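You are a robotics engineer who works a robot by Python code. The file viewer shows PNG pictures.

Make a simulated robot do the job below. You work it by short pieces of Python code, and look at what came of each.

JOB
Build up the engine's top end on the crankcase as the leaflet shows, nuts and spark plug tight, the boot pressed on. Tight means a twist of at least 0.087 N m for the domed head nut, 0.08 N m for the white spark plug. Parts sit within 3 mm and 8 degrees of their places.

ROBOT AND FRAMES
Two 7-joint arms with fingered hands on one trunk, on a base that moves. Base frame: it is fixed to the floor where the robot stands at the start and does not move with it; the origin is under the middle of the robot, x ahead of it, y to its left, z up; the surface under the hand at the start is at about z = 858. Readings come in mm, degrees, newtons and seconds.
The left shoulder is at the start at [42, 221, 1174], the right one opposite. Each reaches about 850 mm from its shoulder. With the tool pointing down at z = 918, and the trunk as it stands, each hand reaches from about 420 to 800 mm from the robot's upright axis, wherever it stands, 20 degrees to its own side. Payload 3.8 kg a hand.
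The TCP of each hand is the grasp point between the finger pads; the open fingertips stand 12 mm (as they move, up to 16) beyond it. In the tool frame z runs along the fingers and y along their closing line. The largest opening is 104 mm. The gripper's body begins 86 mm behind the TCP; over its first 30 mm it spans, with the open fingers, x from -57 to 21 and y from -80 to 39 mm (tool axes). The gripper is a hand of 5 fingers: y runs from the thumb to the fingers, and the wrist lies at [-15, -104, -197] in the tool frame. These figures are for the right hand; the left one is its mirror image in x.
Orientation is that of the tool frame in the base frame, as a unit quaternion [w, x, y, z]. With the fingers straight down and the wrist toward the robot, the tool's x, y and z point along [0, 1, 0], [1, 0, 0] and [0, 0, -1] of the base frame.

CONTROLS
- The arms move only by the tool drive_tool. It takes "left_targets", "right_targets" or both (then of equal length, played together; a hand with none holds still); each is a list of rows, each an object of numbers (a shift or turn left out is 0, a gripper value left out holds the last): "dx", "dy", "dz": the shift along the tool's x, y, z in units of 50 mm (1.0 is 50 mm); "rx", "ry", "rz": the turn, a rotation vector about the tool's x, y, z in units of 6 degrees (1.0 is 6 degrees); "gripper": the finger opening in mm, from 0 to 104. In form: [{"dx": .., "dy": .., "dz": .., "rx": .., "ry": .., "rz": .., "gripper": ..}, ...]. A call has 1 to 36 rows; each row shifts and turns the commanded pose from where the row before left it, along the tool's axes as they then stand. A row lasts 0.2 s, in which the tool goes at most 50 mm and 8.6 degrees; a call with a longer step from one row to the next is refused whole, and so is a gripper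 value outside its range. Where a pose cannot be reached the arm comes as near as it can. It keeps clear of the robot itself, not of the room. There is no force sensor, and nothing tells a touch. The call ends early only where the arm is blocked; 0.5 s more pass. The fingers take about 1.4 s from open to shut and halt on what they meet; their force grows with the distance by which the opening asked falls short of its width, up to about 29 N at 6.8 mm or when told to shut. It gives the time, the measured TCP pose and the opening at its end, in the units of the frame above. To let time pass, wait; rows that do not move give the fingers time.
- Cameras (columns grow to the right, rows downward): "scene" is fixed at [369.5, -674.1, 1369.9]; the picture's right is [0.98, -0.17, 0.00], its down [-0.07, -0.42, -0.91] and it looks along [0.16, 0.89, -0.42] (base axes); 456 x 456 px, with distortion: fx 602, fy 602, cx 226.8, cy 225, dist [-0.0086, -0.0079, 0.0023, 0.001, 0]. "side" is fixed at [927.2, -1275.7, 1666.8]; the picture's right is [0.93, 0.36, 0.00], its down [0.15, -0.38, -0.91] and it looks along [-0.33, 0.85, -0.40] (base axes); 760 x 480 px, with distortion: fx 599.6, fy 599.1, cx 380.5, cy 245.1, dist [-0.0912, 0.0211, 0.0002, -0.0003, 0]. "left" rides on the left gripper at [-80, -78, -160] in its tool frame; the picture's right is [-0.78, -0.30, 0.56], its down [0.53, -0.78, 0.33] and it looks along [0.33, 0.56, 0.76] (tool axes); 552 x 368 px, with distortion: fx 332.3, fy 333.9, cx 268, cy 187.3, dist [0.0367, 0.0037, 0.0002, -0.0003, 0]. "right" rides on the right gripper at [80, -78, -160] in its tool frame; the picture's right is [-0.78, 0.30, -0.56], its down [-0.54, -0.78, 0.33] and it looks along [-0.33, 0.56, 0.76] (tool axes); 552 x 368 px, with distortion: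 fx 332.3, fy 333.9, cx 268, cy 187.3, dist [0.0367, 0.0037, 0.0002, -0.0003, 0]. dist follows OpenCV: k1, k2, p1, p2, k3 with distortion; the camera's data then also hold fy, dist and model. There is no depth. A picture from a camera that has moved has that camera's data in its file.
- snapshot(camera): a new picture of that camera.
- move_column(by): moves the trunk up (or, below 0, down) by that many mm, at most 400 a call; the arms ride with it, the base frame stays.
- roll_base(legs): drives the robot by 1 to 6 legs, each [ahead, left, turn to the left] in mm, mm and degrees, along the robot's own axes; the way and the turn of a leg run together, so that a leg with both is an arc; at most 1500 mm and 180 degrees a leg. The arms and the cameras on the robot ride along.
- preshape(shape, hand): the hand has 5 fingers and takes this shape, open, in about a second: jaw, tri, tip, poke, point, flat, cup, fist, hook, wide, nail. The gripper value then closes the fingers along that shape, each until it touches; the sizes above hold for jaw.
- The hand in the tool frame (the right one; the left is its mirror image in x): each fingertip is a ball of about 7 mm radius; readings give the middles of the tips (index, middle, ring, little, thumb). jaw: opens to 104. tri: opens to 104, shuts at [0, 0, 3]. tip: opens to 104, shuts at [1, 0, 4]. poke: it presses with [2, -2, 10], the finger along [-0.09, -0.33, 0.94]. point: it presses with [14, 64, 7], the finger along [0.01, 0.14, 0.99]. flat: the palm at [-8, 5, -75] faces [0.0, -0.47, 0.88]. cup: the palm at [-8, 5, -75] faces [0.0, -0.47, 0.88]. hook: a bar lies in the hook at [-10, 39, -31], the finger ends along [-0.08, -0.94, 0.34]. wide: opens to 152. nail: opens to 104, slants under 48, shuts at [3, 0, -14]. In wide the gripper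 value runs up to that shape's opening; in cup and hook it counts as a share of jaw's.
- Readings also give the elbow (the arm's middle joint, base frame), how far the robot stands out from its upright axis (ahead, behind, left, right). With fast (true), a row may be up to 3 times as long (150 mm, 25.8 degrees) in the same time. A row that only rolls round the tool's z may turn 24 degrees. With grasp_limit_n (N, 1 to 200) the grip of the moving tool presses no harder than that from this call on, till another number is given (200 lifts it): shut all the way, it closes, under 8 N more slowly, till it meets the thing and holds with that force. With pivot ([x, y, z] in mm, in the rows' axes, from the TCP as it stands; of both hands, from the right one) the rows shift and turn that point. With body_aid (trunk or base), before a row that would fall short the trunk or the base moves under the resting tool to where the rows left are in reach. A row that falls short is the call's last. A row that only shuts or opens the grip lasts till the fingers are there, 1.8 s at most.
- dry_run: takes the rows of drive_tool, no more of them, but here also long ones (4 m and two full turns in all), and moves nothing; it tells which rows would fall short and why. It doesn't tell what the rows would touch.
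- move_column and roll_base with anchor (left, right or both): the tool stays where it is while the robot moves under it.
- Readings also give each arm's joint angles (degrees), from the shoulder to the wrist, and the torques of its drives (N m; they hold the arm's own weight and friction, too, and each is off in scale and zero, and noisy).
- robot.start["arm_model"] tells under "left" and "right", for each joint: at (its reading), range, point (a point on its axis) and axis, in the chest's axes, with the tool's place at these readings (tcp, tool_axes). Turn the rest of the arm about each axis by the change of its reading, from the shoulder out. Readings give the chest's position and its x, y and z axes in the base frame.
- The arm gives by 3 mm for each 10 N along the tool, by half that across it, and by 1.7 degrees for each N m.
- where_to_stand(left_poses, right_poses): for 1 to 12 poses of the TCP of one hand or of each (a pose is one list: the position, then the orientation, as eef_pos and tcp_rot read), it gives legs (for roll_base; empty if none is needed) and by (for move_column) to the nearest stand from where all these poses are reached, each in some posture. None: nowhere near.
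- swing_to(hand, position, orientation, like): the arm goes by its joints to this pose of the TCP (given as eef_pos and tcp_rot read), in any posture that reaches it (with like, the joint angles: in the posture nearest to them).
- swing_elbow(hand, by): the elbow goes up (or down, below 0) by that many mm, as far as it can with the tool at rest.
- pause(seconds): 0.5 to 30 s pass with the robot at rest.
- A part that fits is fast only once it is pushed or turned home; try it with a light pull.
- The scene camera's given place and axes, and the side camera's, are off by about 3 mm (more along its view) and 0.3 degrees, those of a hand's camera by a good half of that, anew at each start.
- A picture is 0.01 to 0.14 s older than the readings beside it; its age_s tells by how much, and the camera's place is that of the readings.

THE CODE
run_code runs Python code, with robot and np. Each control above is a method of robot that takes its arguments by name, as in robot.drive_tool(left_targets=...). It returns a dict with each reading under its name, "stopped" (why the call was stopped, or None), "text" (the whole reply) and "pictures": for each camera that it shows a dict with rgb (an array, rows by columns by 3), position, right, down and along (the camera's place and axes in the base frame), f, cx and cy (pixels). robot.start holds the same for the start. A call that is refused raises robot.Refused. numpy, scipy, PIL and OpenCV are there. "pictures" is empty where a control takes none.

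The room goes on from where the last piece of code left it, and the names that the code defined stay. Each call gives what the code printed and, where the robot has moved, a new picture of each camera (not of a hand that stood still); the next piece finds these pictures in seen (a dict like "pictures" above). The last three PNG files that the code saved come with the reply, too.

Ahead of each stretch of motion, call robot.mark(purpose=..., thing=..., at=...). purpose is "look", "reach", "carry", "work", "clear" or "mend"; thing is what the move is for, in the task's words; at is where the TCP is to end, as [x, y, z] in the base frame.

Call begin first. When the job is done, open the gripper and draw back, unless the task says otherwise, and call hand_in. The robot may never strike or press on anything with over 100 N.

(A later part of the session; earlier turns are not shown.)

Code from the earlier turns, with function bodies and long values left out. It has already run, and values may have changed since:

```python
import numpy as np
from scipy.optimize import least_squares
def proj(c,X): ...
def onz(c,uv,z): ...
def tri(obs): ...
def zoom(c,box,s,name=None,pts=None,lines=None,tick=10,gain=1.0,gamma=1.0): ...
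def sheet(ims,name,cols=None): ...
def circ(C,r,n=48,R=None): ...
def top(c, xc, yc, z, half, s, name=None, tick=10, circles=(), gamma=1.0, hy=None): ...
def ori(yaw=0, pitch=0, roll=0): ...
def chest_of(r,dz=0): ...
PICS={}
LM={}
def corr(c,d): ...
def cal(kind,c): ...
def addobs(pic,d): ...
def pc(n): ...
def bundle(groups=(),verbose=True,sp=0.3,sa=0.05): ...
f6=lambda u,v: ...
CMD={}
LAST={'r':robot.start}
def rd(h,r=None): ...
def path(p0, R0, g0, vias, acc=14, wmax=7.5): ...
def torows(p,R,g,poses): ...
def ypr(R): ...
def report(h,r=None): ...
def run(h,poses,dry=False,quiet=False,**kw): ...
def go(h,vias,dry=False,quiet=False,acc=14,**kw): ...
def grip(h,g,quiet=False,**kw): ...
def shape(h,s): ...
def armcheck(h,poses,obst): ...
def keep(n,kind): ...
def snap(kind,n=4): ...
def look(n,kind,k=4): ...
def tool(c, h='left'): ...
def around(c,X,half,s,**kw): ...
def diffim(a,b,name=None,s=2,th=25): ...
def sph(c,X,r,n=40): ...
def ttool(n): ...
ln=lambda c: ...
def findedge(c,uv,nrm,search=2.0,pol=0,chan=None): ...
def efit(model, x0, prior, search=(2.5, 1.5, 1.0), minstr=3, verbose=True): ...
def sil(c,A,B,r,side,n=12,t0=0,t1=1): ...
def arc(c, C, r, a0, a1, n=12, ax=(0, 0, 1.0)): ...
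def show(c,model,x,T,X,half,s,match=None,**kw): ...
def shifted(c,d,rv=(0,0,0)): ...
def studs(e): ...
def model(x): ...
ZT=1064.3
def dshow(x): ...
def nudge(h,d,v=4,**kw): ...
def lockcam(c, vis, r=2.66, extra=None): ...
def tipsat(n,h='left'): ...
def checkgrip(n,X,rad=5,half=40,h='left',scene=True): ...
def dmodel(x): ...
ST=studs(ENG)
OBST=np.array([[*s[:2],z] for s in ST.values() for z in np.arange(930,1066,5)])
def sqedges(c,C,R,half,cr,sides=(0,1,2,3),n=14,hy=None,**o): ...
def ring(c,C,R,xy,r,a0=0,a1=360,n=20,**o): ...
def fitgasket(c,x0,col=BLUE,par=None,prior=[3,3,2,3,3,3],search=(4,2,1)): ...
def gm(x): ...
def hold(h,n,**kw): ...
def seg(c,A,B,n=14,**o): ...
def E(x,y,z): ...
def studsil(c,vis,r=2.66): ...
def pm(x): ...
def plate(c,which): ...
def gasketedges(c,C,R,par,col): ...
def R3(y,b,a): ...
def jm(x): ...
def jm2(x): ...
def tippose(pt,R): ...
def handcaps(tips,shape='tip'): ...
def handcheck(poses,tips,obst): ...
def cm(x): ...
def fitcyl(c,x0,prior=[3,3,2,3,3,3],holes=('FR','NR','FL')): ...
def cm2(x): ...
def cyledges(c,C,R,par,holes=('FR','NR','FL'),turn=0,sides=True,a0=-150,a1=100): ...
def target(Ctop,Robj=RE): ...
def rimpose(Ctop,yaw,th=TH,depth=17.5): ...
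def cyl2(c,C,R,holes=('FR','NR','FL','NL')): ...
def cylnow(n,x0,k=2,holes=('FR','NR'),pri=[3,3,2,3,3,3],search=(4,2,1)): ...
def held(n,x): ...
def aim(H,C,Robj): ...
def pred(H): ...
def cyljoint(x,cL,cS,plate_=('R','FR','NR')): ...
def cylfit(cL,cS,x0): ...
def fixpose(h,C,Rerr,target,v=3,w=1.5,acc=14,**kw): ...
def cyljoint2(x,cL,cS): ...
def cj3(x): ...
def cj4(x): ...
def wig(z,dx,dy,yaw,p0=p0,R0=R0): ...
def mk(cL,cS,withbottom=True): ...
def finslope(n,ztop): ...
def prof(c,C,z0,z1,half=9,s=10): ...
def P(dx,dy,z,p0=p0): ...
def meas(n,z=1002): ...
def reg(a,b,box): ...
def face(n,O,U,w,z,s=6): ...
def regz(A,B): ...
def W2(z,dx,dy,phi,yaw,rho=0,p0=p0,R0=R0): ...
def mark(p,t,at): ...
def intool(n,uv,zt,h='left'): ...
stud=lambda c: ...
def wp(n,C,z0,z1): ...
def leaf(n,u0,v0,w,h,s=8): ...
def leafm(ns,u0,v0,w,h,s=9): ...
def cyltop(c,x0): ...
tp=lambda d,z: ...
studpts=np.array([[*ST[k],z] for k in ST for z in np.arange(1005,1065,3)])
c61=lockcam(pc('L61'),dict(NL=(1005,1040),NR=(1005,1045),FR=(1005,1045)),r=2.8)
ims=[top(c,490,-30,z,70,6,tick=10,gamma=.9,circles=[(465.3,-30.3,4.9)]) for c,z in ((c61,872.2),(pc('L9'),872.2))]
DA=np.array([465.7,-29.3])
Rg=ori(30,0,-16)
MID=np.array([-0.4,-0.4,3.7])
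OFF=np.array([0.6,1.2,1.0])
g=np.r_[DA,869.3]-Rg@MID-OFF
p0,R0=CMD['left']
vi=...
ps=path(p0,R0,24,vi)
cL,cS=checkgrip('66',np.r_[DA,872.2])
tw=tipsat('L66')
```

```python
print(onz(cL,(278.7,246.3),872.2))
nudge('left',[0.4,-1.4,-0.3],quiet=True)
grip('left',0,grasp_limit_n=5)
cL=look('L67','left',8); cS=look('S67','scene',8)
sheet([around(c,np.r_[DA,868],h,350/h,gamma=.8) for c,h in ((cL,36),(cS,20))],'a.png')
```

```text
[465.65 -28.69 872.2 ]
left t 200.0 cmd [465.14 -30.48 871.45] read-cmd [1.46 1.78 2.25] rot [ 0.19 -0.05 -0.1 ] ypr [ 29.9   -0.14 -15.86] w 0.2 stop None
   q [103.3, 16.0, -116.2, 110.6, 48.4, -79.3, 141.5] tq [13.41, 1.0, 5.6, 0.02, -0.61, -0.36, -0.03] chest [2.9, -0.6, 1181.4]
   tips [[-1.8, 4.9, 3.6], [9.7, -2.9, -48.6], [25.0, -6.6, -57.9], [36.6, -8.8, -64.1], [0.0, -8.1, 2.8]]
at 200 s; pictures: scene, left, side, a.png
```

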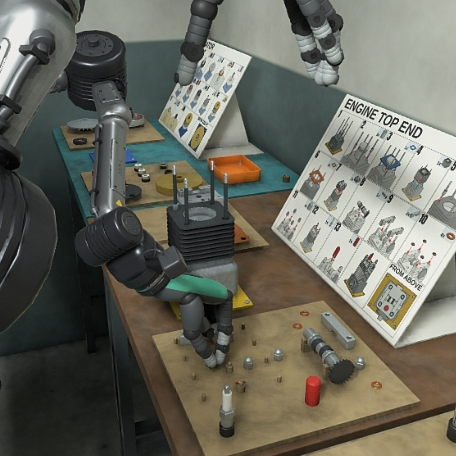

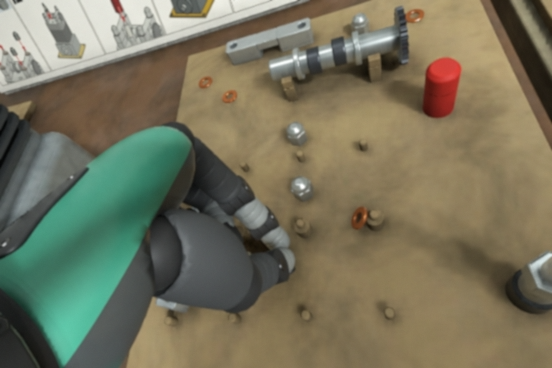

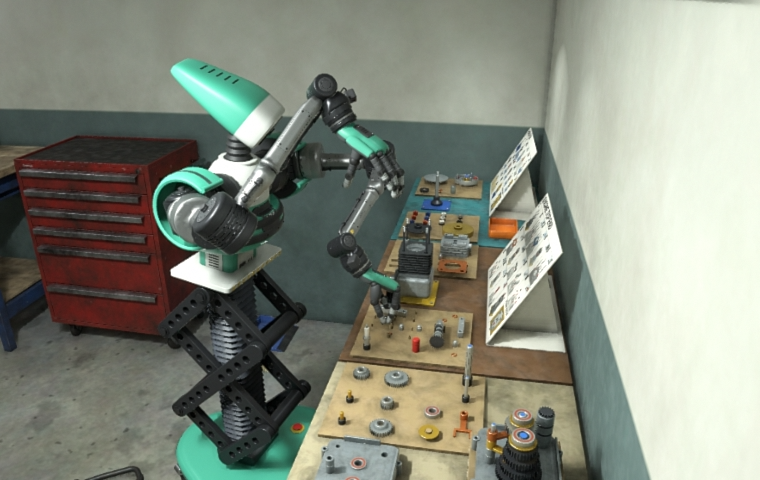

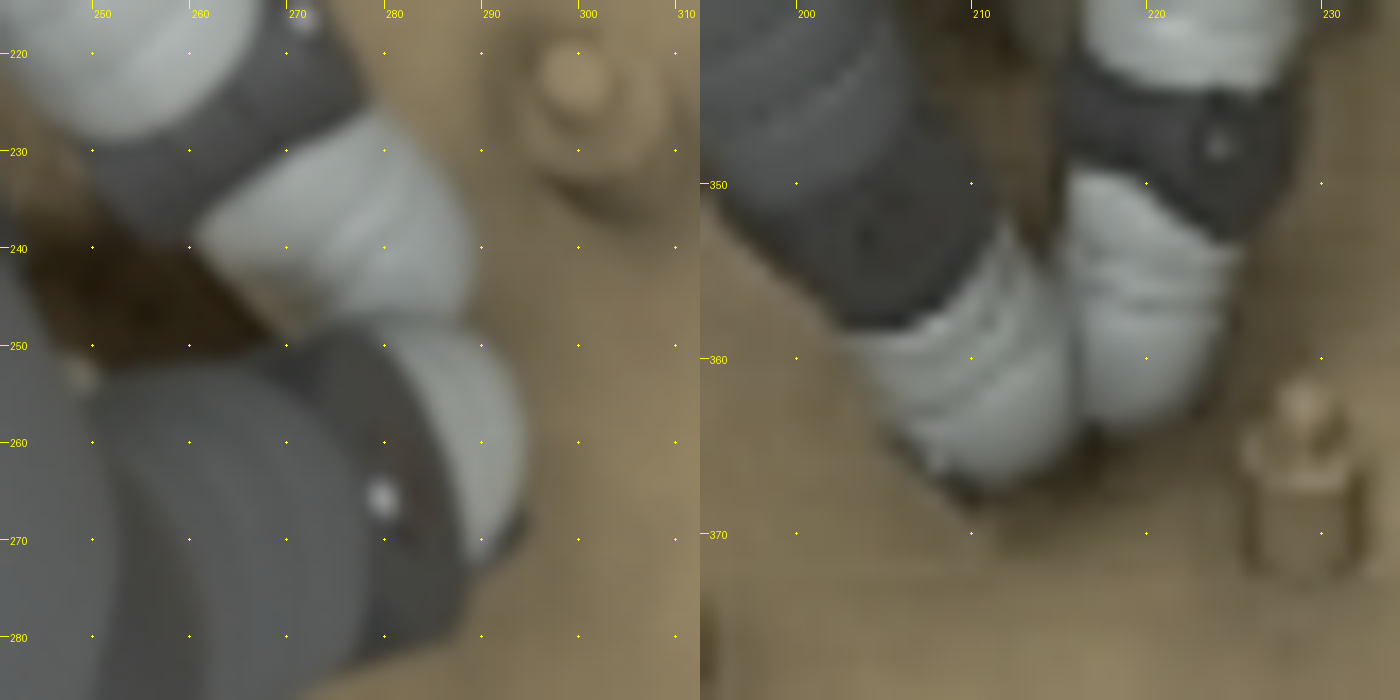

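```python
cD=look('D67','side',8); cR=look('R67','right',6)
sheet([zoom(pc('S66'),(140,290,300,420),6,gamma=.7),zoom(cS,(140,290,300,420),6,gamma=.7)],'a.png')
sheet([zoom(cD,(340,270,480,380),6,gamma=.7,tick=20),zoom(cL,(110,180,330,368),4,gamma=.6,tick=20)],'b.png')
zoom(cR,(0,0,552,368),2.5,'c.png',tick=50)
```

```text
at 200 s; pictures: a.png, b.png, c.png
```

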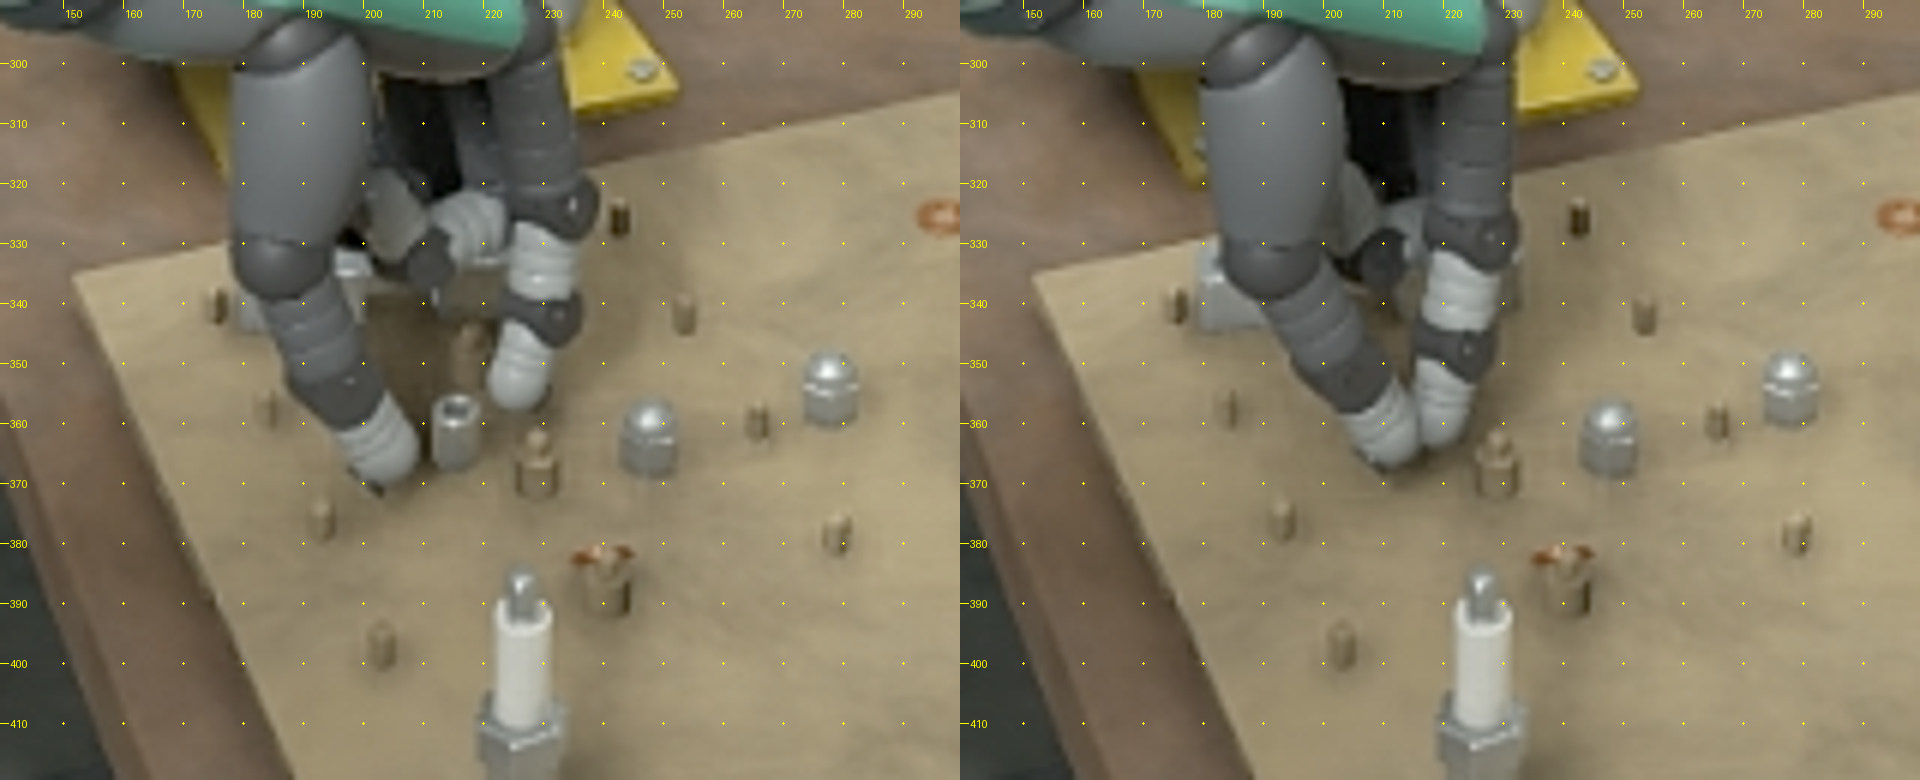

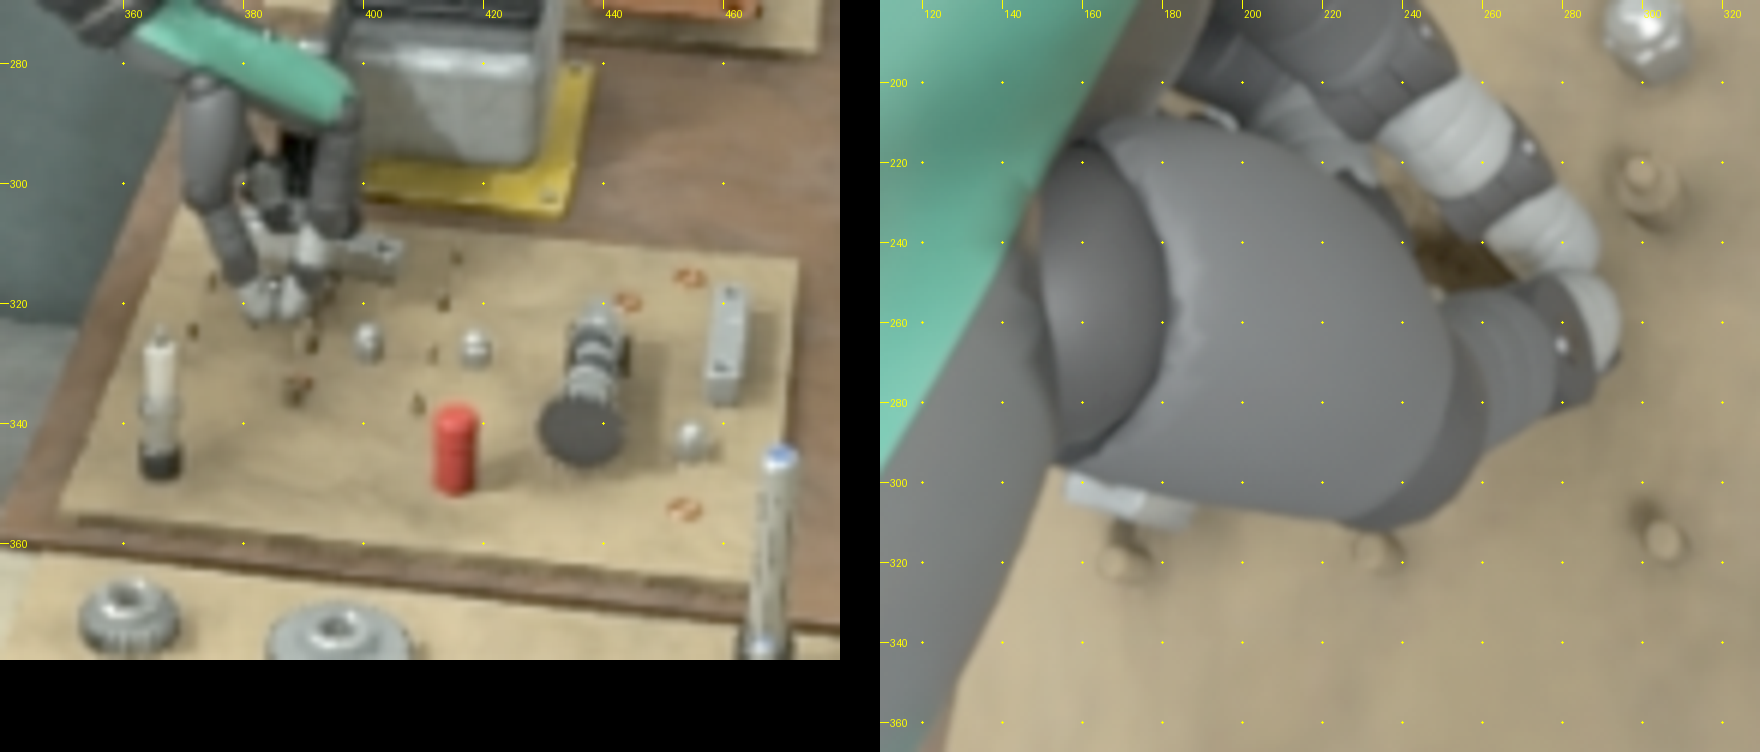

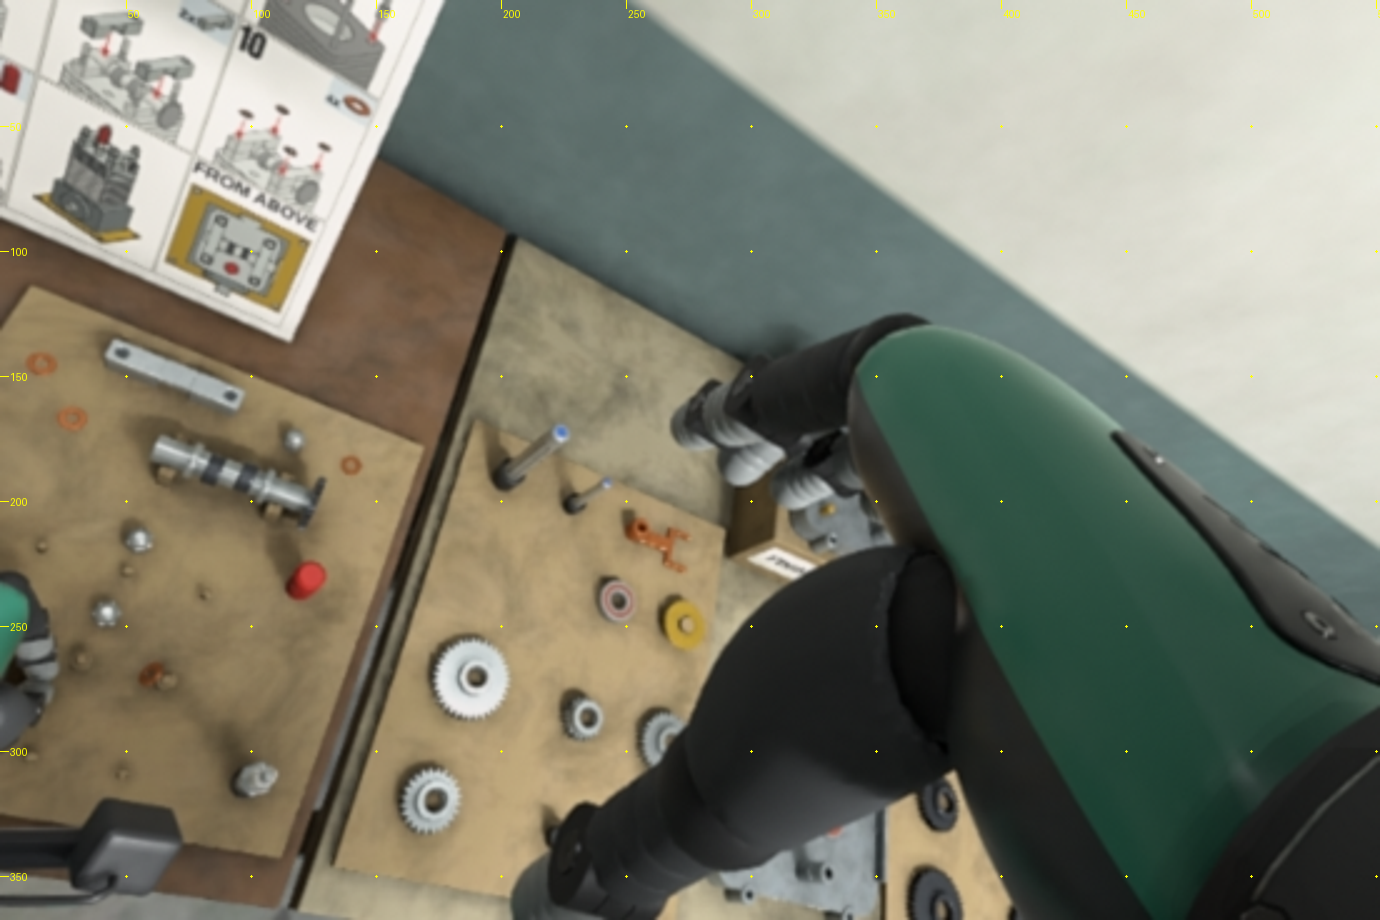

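```python
p0,R0=CMD['left']
mark('mend','dowel',[458,-20,900])
go('left',[dict(p=p0+[0,0,18],v=12,b=6),dict(p=[459,-20,902],R=ori(30),g=24,v=12)])
cL=look('L68','left',6); cS=look('S68','scene',6)
sheet([top(cL,460,-15,872.2,45,8,gamma=.8),zoom(cS,(160,310,260,400),8,gamma=.7)],'a.png')
```

```text
left t 201.5 cmd [459. -20. 902.] read-cmd [1.7 1.7 2.2] rot [ 0.  0. -0.] ypr [30.  0.  0.] w 22.6 stop None
   q [108.8, 10.5, -112.7, 104.0, 66.0, -88.3, 126.6] tq [13.57, 1.37, 5.46, -0.56, -0.6, -0.37, 0.01] chest [3.0, 0.9, 1177.2]
   tips [[-0.5, 19.1, 4.2], [8.1, -2.2, -47.3], [25.1, -7.0, -55.7], [36.2, -7.2, -62.0], [-0.4, -19.9, 2.5]]
at 201 s; pictures: scene, left, side, a.png
```

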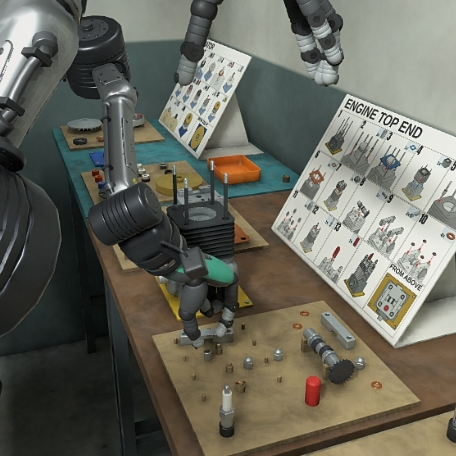

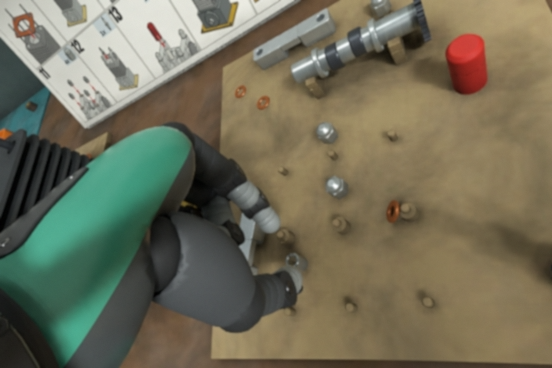

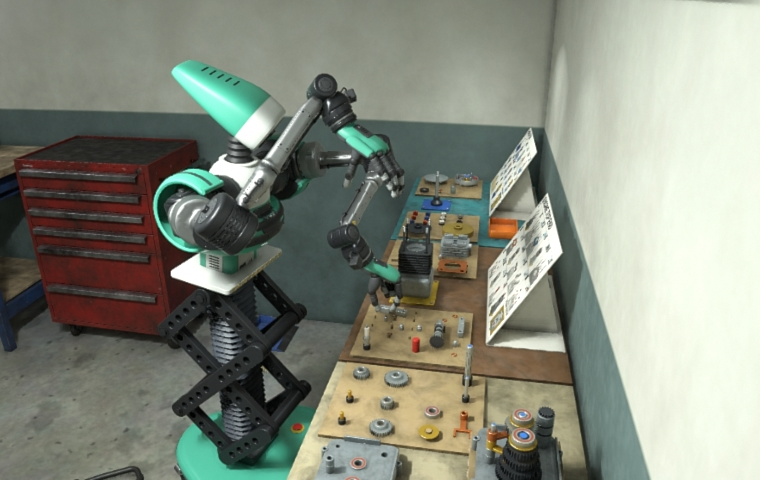

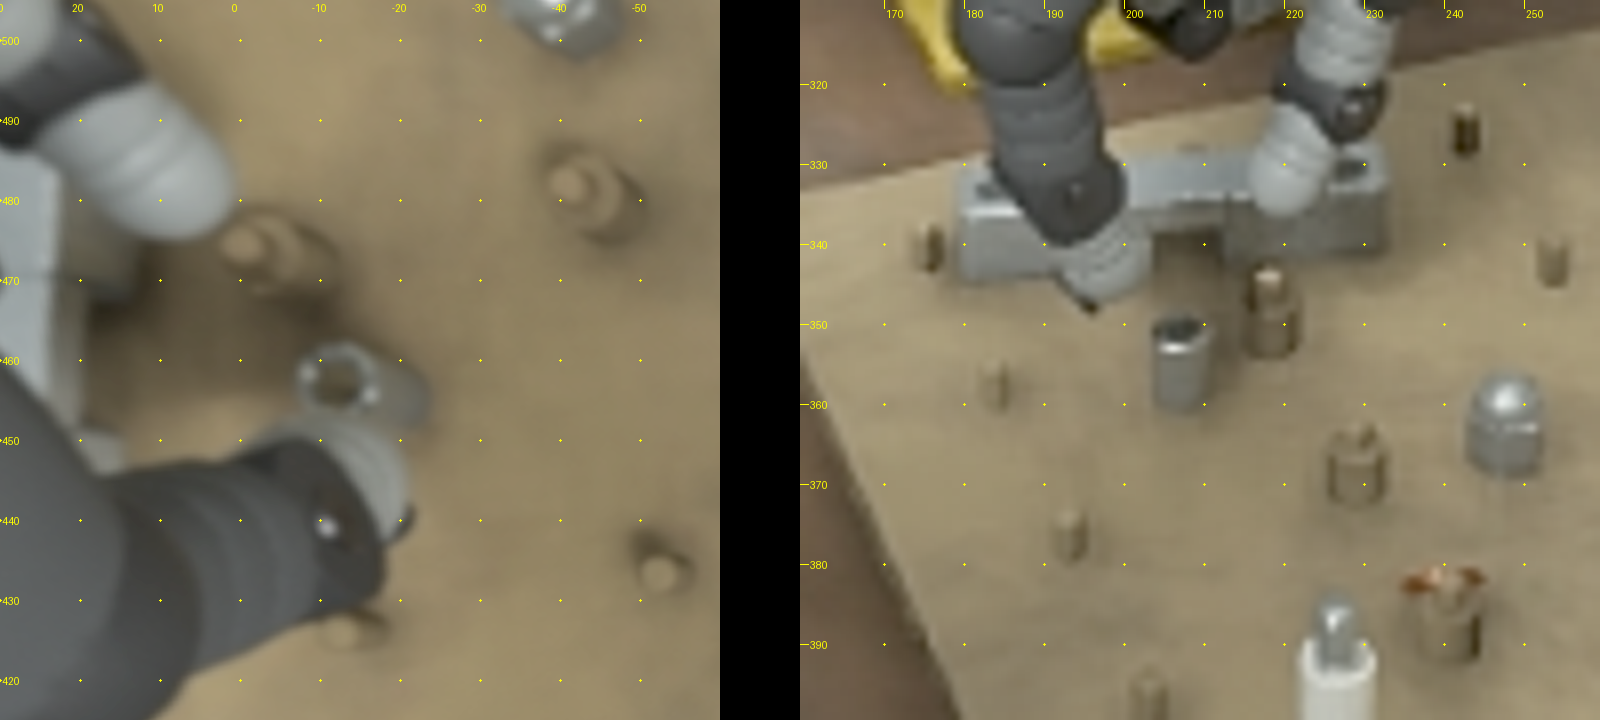

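```python
DA=np.array([457.2,-12.3]); print(tri([(cL,proj(cL,np.r_[DA,872.2])),(cS,(206.9,351.2))]))
OFF=np.array([1.1,2.2,1.9]); Rg=ori(-25); g=np.r_[DA,872.6]-OFF-Rg@[-.5,-.4,0]
mark('mend','dowel',g)
go('left',[dict(p=g+[0,0,24],R=Rg,g=21,v=12,b=3),dict(p=g,v=9)])
cL,cS=checkgrip('69',np.r_[DA,872.2])
tw=tipsat('L69'); print((tw[0]+tw[4])/2)
```

```text
(array([457.21, -12.02, 871.74]), array([-0.01,  0.08,  0.16, -0.02]))
left t 204.0 cmd [456.67 -14.22 870.7 ] read-cmd [2.03 1.72 0.5 ] rot [0.19 0.12 0.09] ypr [-24.91   0.19   0.12] w 21.2 stop None
   q [110.0, 26.5, -121.6, 114.3, 48.8, -49.8, 83.9] tq [13.59, 1.11, 5.78, -0.11, -0.53, 0.01, 0.01] chest [3.7, -1.0, 1178.7]
   tips [[-1.5, 17.9, 3.7], [8.1, -2.2, -47.3], [25.1, -7.0, -55.7], [36.2, -7.2, -62.0], [-0.1, -18.7, 2.7]]
cam tcp [456.75 -13.16 870.88] minus cmd [0.08 1.05 0.18]
[456.05 -13.72 867.68]
at 204 s; pictures: scene, left, side, a.png
```

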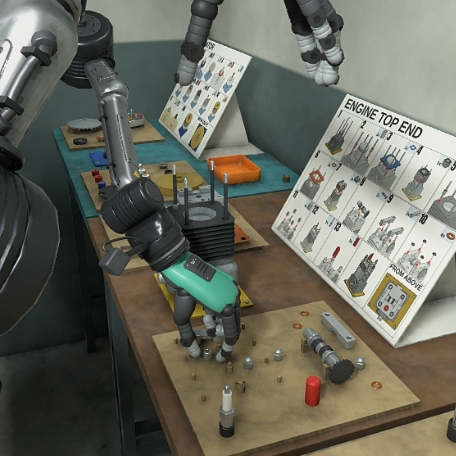

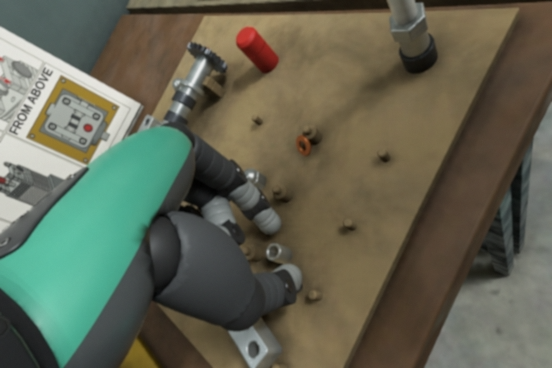

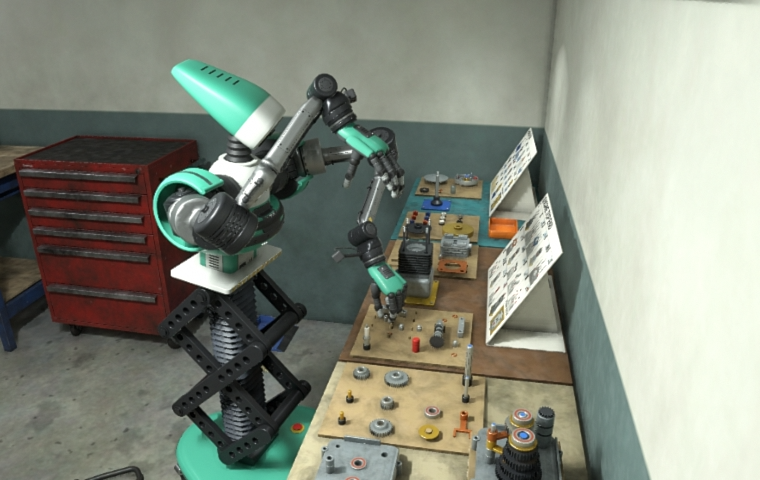

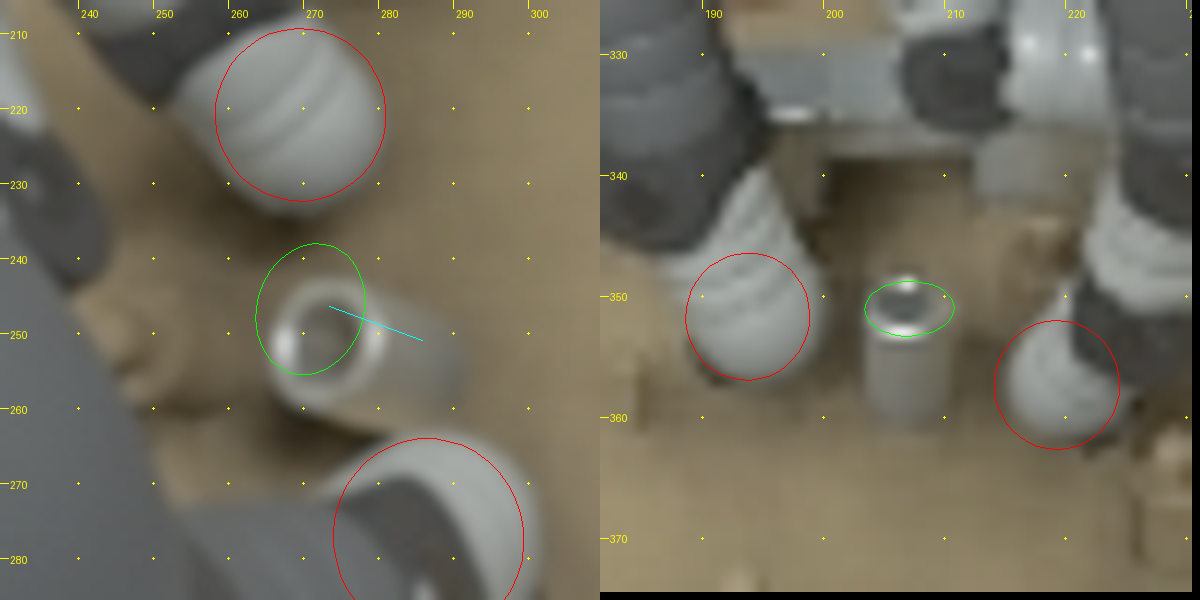

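```python
for zt in (-1.5,-.7,0): print(intool('L69',(272.3,251.6),zt))
print('ref ok grip',intool('L60',(274,247),-0.2))
# hand pose from the static things in the hand picture
def locate(n,pairs,pri=(1,1,1,.04,.04,.04)):
    c=pc(n); pri=np.array(pri)
    f=lambda x:np.r_[np.concatenate([(proj(shifted(c,x[:3],x[3:]),X)-uv)/.4 for X,uv in pairs]),x/pri]
    s=least_squares(f,np.zeros(6)); print('shift',s.x[:3],'res',(s.fun[:-6]*.4).round(1)); return shifted(c,s.x[:3],s.x[3:]),s.x[:3]
print({k:v.round(1).tolist() for k,v in LM.items()})
zoom(cL,(220,90,420,330),5,'a.png',gamma=.8,tick=20)
```

```text
[ 0.99 -3.19 -1.5 ]
[ 1.4 -2.8 -0.7]
[ 1.76 -2.46  0.  ]
ref ok grip [-0.34 -0.65 -0.2 ]
{'NLt': [438.2, 204.8, 1064.2], 'FLt': [498.9, 216.1, 1064.1], 'NRt': [449.6, 144.2, 1064.3], 'FRt': [510.4, 155.6, 1064.2], 'NLb': [437.7, 204.8, 928.8], 'FLb': [498.9, 216.2, 928.8], 'NRb': [449.3, 144.3, 928.8], 'FRb': [510.5, 155.7, 928.8], 'scrFR': [539.5, 124.2, 859.2], 'scrFL': [514.8, 255.8, 859.1], 'scrNR': [433.6, 104.3, 859.2], 'pist': [474.1, 179.2, 977.0], 'dA': [447.2, -45.4, 872.3], 'dB': [444.3, -104.4, 872.3], 'dC': [522.5, -101.5, 872.3], 'w1': [619.8, 74.7, 859.2], 'w2': [599.4, 43.8, 859.2], 'w3': [663.5, -100.7, 859.1], 'c2a': [644.8, 45.5, 873.7], 'c2b': [656.4, -15.2, 873.7], 'bFL': [660.3, 108.5, 858.0], 'bFR': [707.2, -136.6, 858.1], 'bNL': [385.3, 56.9, 858.0], 'boot': [572.8, -115.9, 891.6], 'plugtop': [460.2, -149.6, 925.7], 'bNR': [432.5, -188.3, 858.0], 'c1b': [492.7, 28.4, 873.8], 'scrNL': [408.9, 235.8, 859.2], 'bFRh': [431.7, 291.5, 867.8], 'oNLh': [501.7, 378.9, 867.8], 'bFLh': [419.8, 352.1, 867.8], 'oFRh': [574.2, 329.5, 867.8], 'oFLh': [562.6, 390.4, 867.9], 'bNRh': [370.5, 280.8, 866.8]}
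at 204 s; pictures: a.png
```

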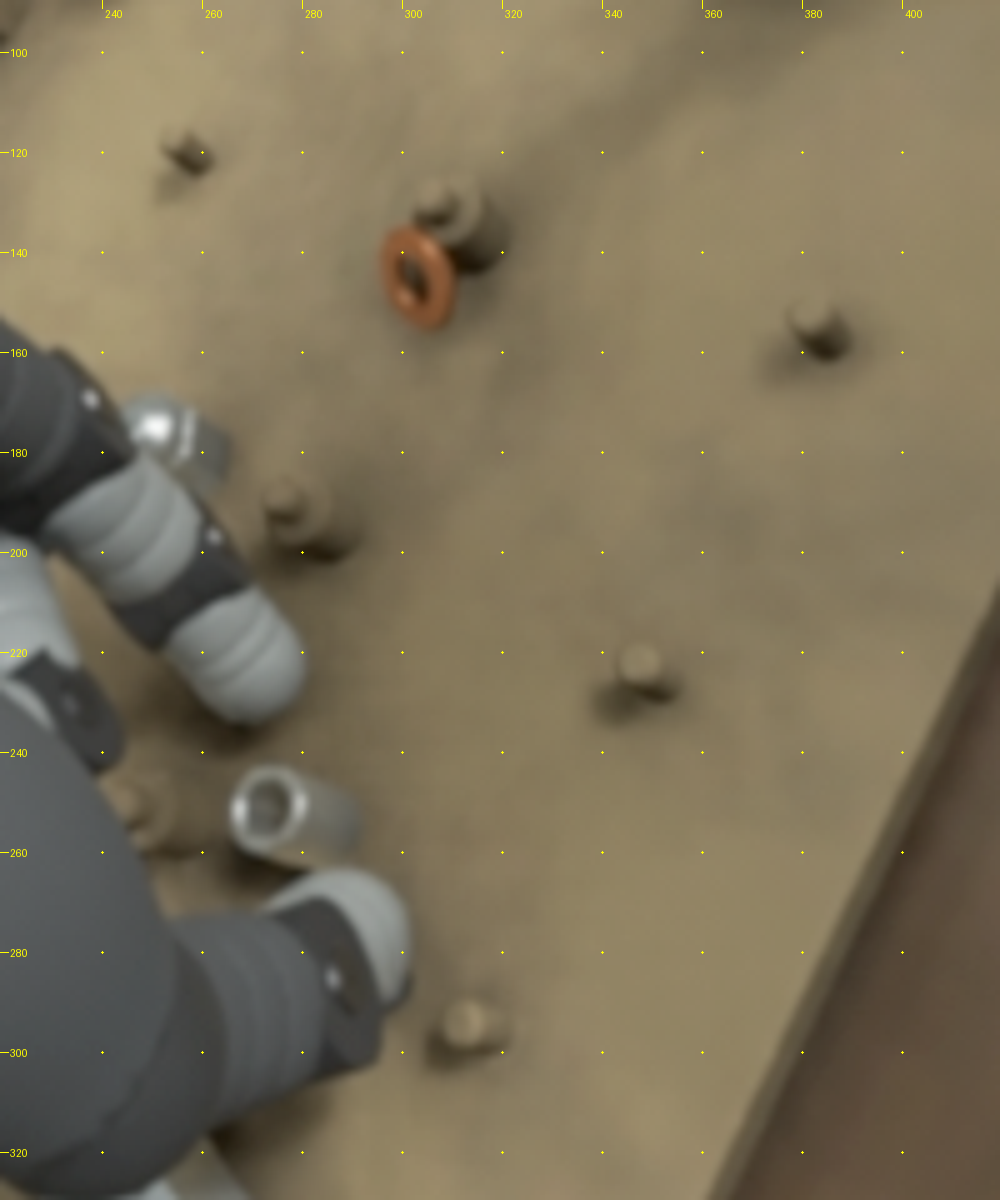

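```python
nudge('left',[-0.7,2.8,0.1],quiet=True)
cL,cS=checkgrip('70',np.r_[DA,872.2])
print(LAST['r']['left_eef_pos'],LAST['r']['left_fingertips'])
```

```text
cam tcp [458.5  -12.34 871.73] minus cmd [ 2.53 -0.92  0.93]
[457.4, -11.2, 871.6] [[-1.5, 17.9, 3.7], [8.1, -2.2, -47.3], [25.1, -7.0, -55.7], [36.2, -7.2, -62.0], [-0.1, -18.7, 2.7]]
at 205 s; pictures: scene, side, a.png
```

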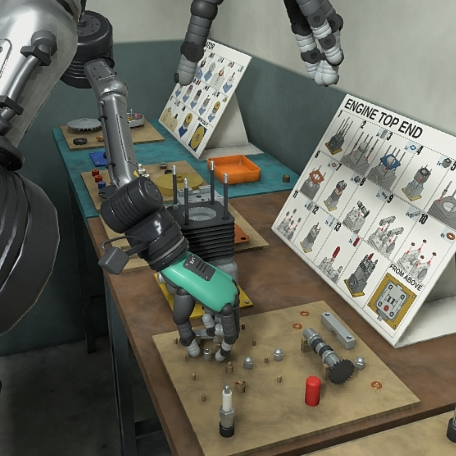

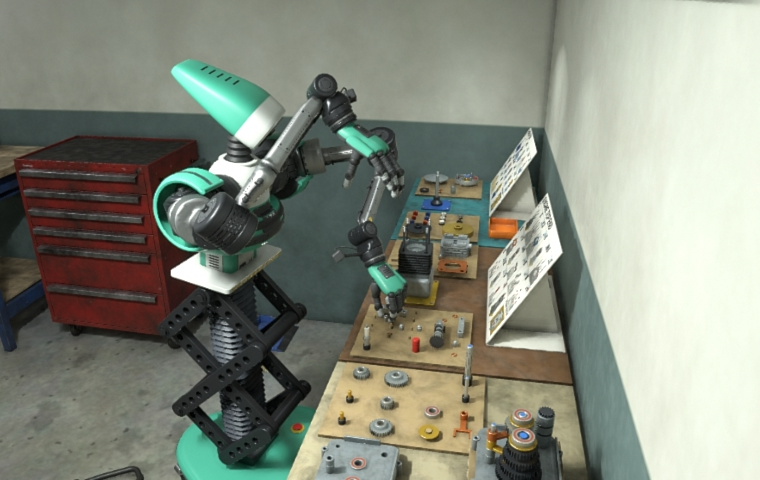

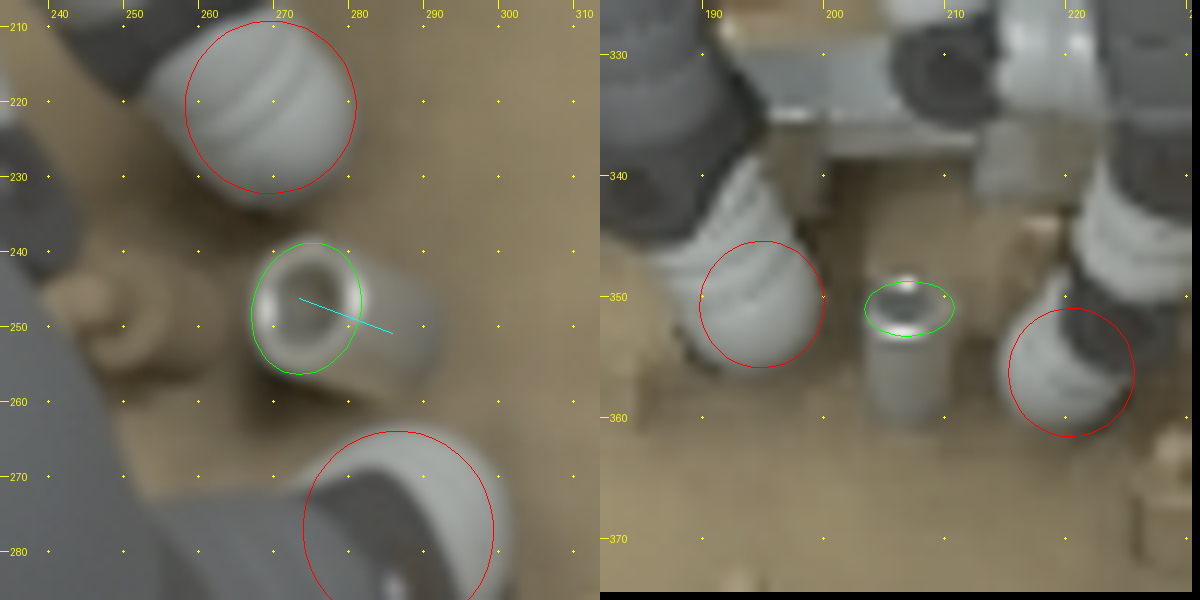

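```python
grip('left',0,grasp_limit_n=4)
cL=look('L71','left',6); cS=look('S71','scene',6)
sheet([around(c,np.r_[DA,868],h,350/h,gamma=.8) for c,h in ((cL,36),(cS,20))],'a.png')
```

```text
left t 206.0 cmd [455.97 -11.42 870.8 ] read-cmd [1.53 1.12 2.3 ] rot [0.04 0.16 0.25] ypr [-24.75   0.16  -0.03] w 4.1 stop None
   q [110.1, 27.0, -121.7, 114.6, 48.7, -49.7, 83.8] tq [13.38, 0.73, 5.74, -0.31, -0.43, 0.05, -0.03] chest [3.5, -1.0, 1178.7]
   tips [[-1.4, 8.4, 4.8], [8.4, -3.7, -51.3], [24.9, -7.3, -59.0], [35.4, -7.8, -64.9], [0.9, -11.7, 2.5]]
at 206 s; pictures: scene, left, side, a.png
```

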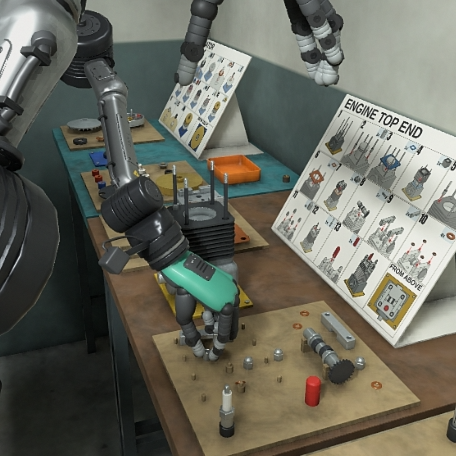

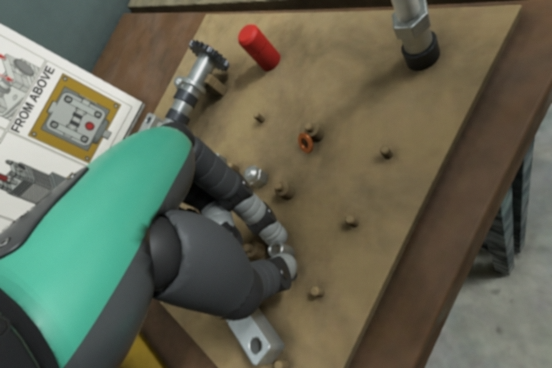

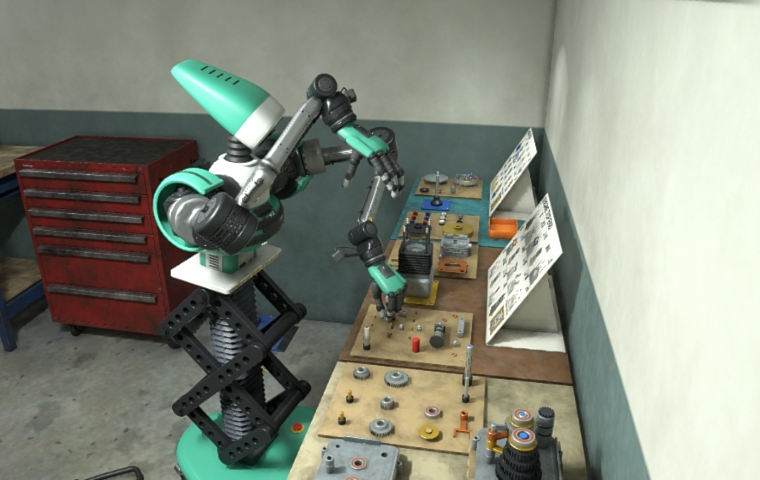

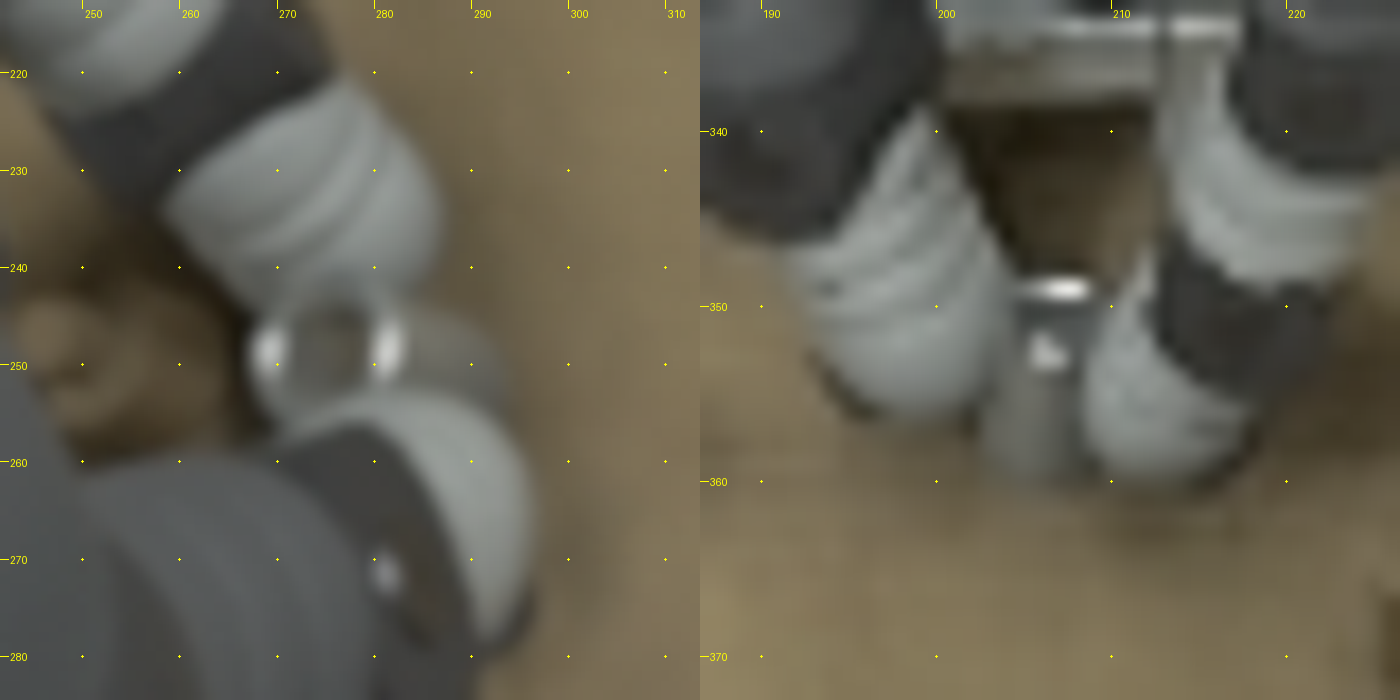

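```python
OFF=np.array([0.8,1.2,1.3]); mark('carry','dowel',[*ST['FR'],1044])
p0,R0=CMD['left']; Rg=ori(-15); t=np.r_[ST['FR'],1082]-OFF-Rg@[-.5,-1.3,0]
vi=[dict(p=p0+[0,0,16],v=8,b=6),dict(p=p0+[8,8,150],b=60),dict(p=t+[-10,-55,18],R=Rg,b=35),dict(p=t+[0,0,8],v=20,b=6),dict(p=t,v=6)]
ps=path(p0,R0,0,vi,10); armcheck('left',ps,np.r_[OBST,studpts]); print(len(ps),handcheck(ps,LAST['r']['left_fingertips'],studpts))
go('left',vi,acc=10)
def dfit(n,S,vis,x0=None):
    global cL,cS
    cL=look('L'+n,'left',8); cS=look('S'+n,'scene',8); p,R=tool(PICS['L'+n][1]); print(p)
    cL=lockcam(cL,vis,r=2.8)
    x,T=efit(dmodel,[*(p+[-1,-0.2,-13.6]),0,0,4.85,13.9] if x0 is None else x0,[2,2,2,3,3,.1,.3],search=(3,2,1))
    print('bottom vs stud',x[:3]-np.r_[ST[S],ZT])
    stud=lambda c:[(proj(c,circ(np.r_[ST[S],ZT-1],3)),1)]+[(proj(c,sil(c,[*ST[S],1045],[*ST[S],ZT],3,k)),1) for k in (1,-1)]
    sheet([around(c,x[:3]+[0,0,2],h,420/h,gamma=.7,lines=[proj(it[0],it[1]) for it in dshow(x) if it[0] is c]+stud(c)) for c,h in ((cL,36),(cS,18))],'a.png'); return x
x=dfit('72','FR',dict(FR=(1005,1040),NR=(1005,1045),NL=(1010,1045)))
```

```text
{'fore': 65, 'wrist': 79, 'cam': 155, 'upper': 183} q [ 134.   55. -115.  115.   86.  -60.   46.] e 0.1
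16 (np.float64(10.6), 15, 2, array([ 511.,  156., 1062.]))
left t 209.7 cmd [ 511.18  154.58 1080.7 ] read-cmd [ 1.02 -0.38  1.4 ] rot [-0.02 -0.16  0.21] ypr [-14.79  -0.16   0.02] w 0.0 stop None
   q [134.4, 55.2, -115.2, 114.3, 85.7, -60.3, 46.6] tq [11.81, -1.11, 6.09, -1.44, -0.42, 0.39, 0.0] chest [3.6, -1.1, 1178.2]
   tips [[-2.3, 2.5, 4.3], [8.8, -4.1, -50.1], [24.4, -7.5, -58.9], [36.2, -8.0, -64.7], [0.6, -8.1, 4.2]]
[ 511.66  154.18 1082.4 ]
fit [ 0.03 -0.26  0.   -0.01 -0.    0.  ] sd [0.24 0.24 0.8  0.04 0.04 0.04] rms 0.09
fit [ 506.95  153.98 1072.82    0.84   -8.8     4.88   13.95] sd [0.34 0.24 0.66 2.23 2.8  0.1  0.29] rms 0.12
bottom vs stud [-3.64 -1.65  8.52]
at 211 s; pictures: scene, left, side, a.png
```

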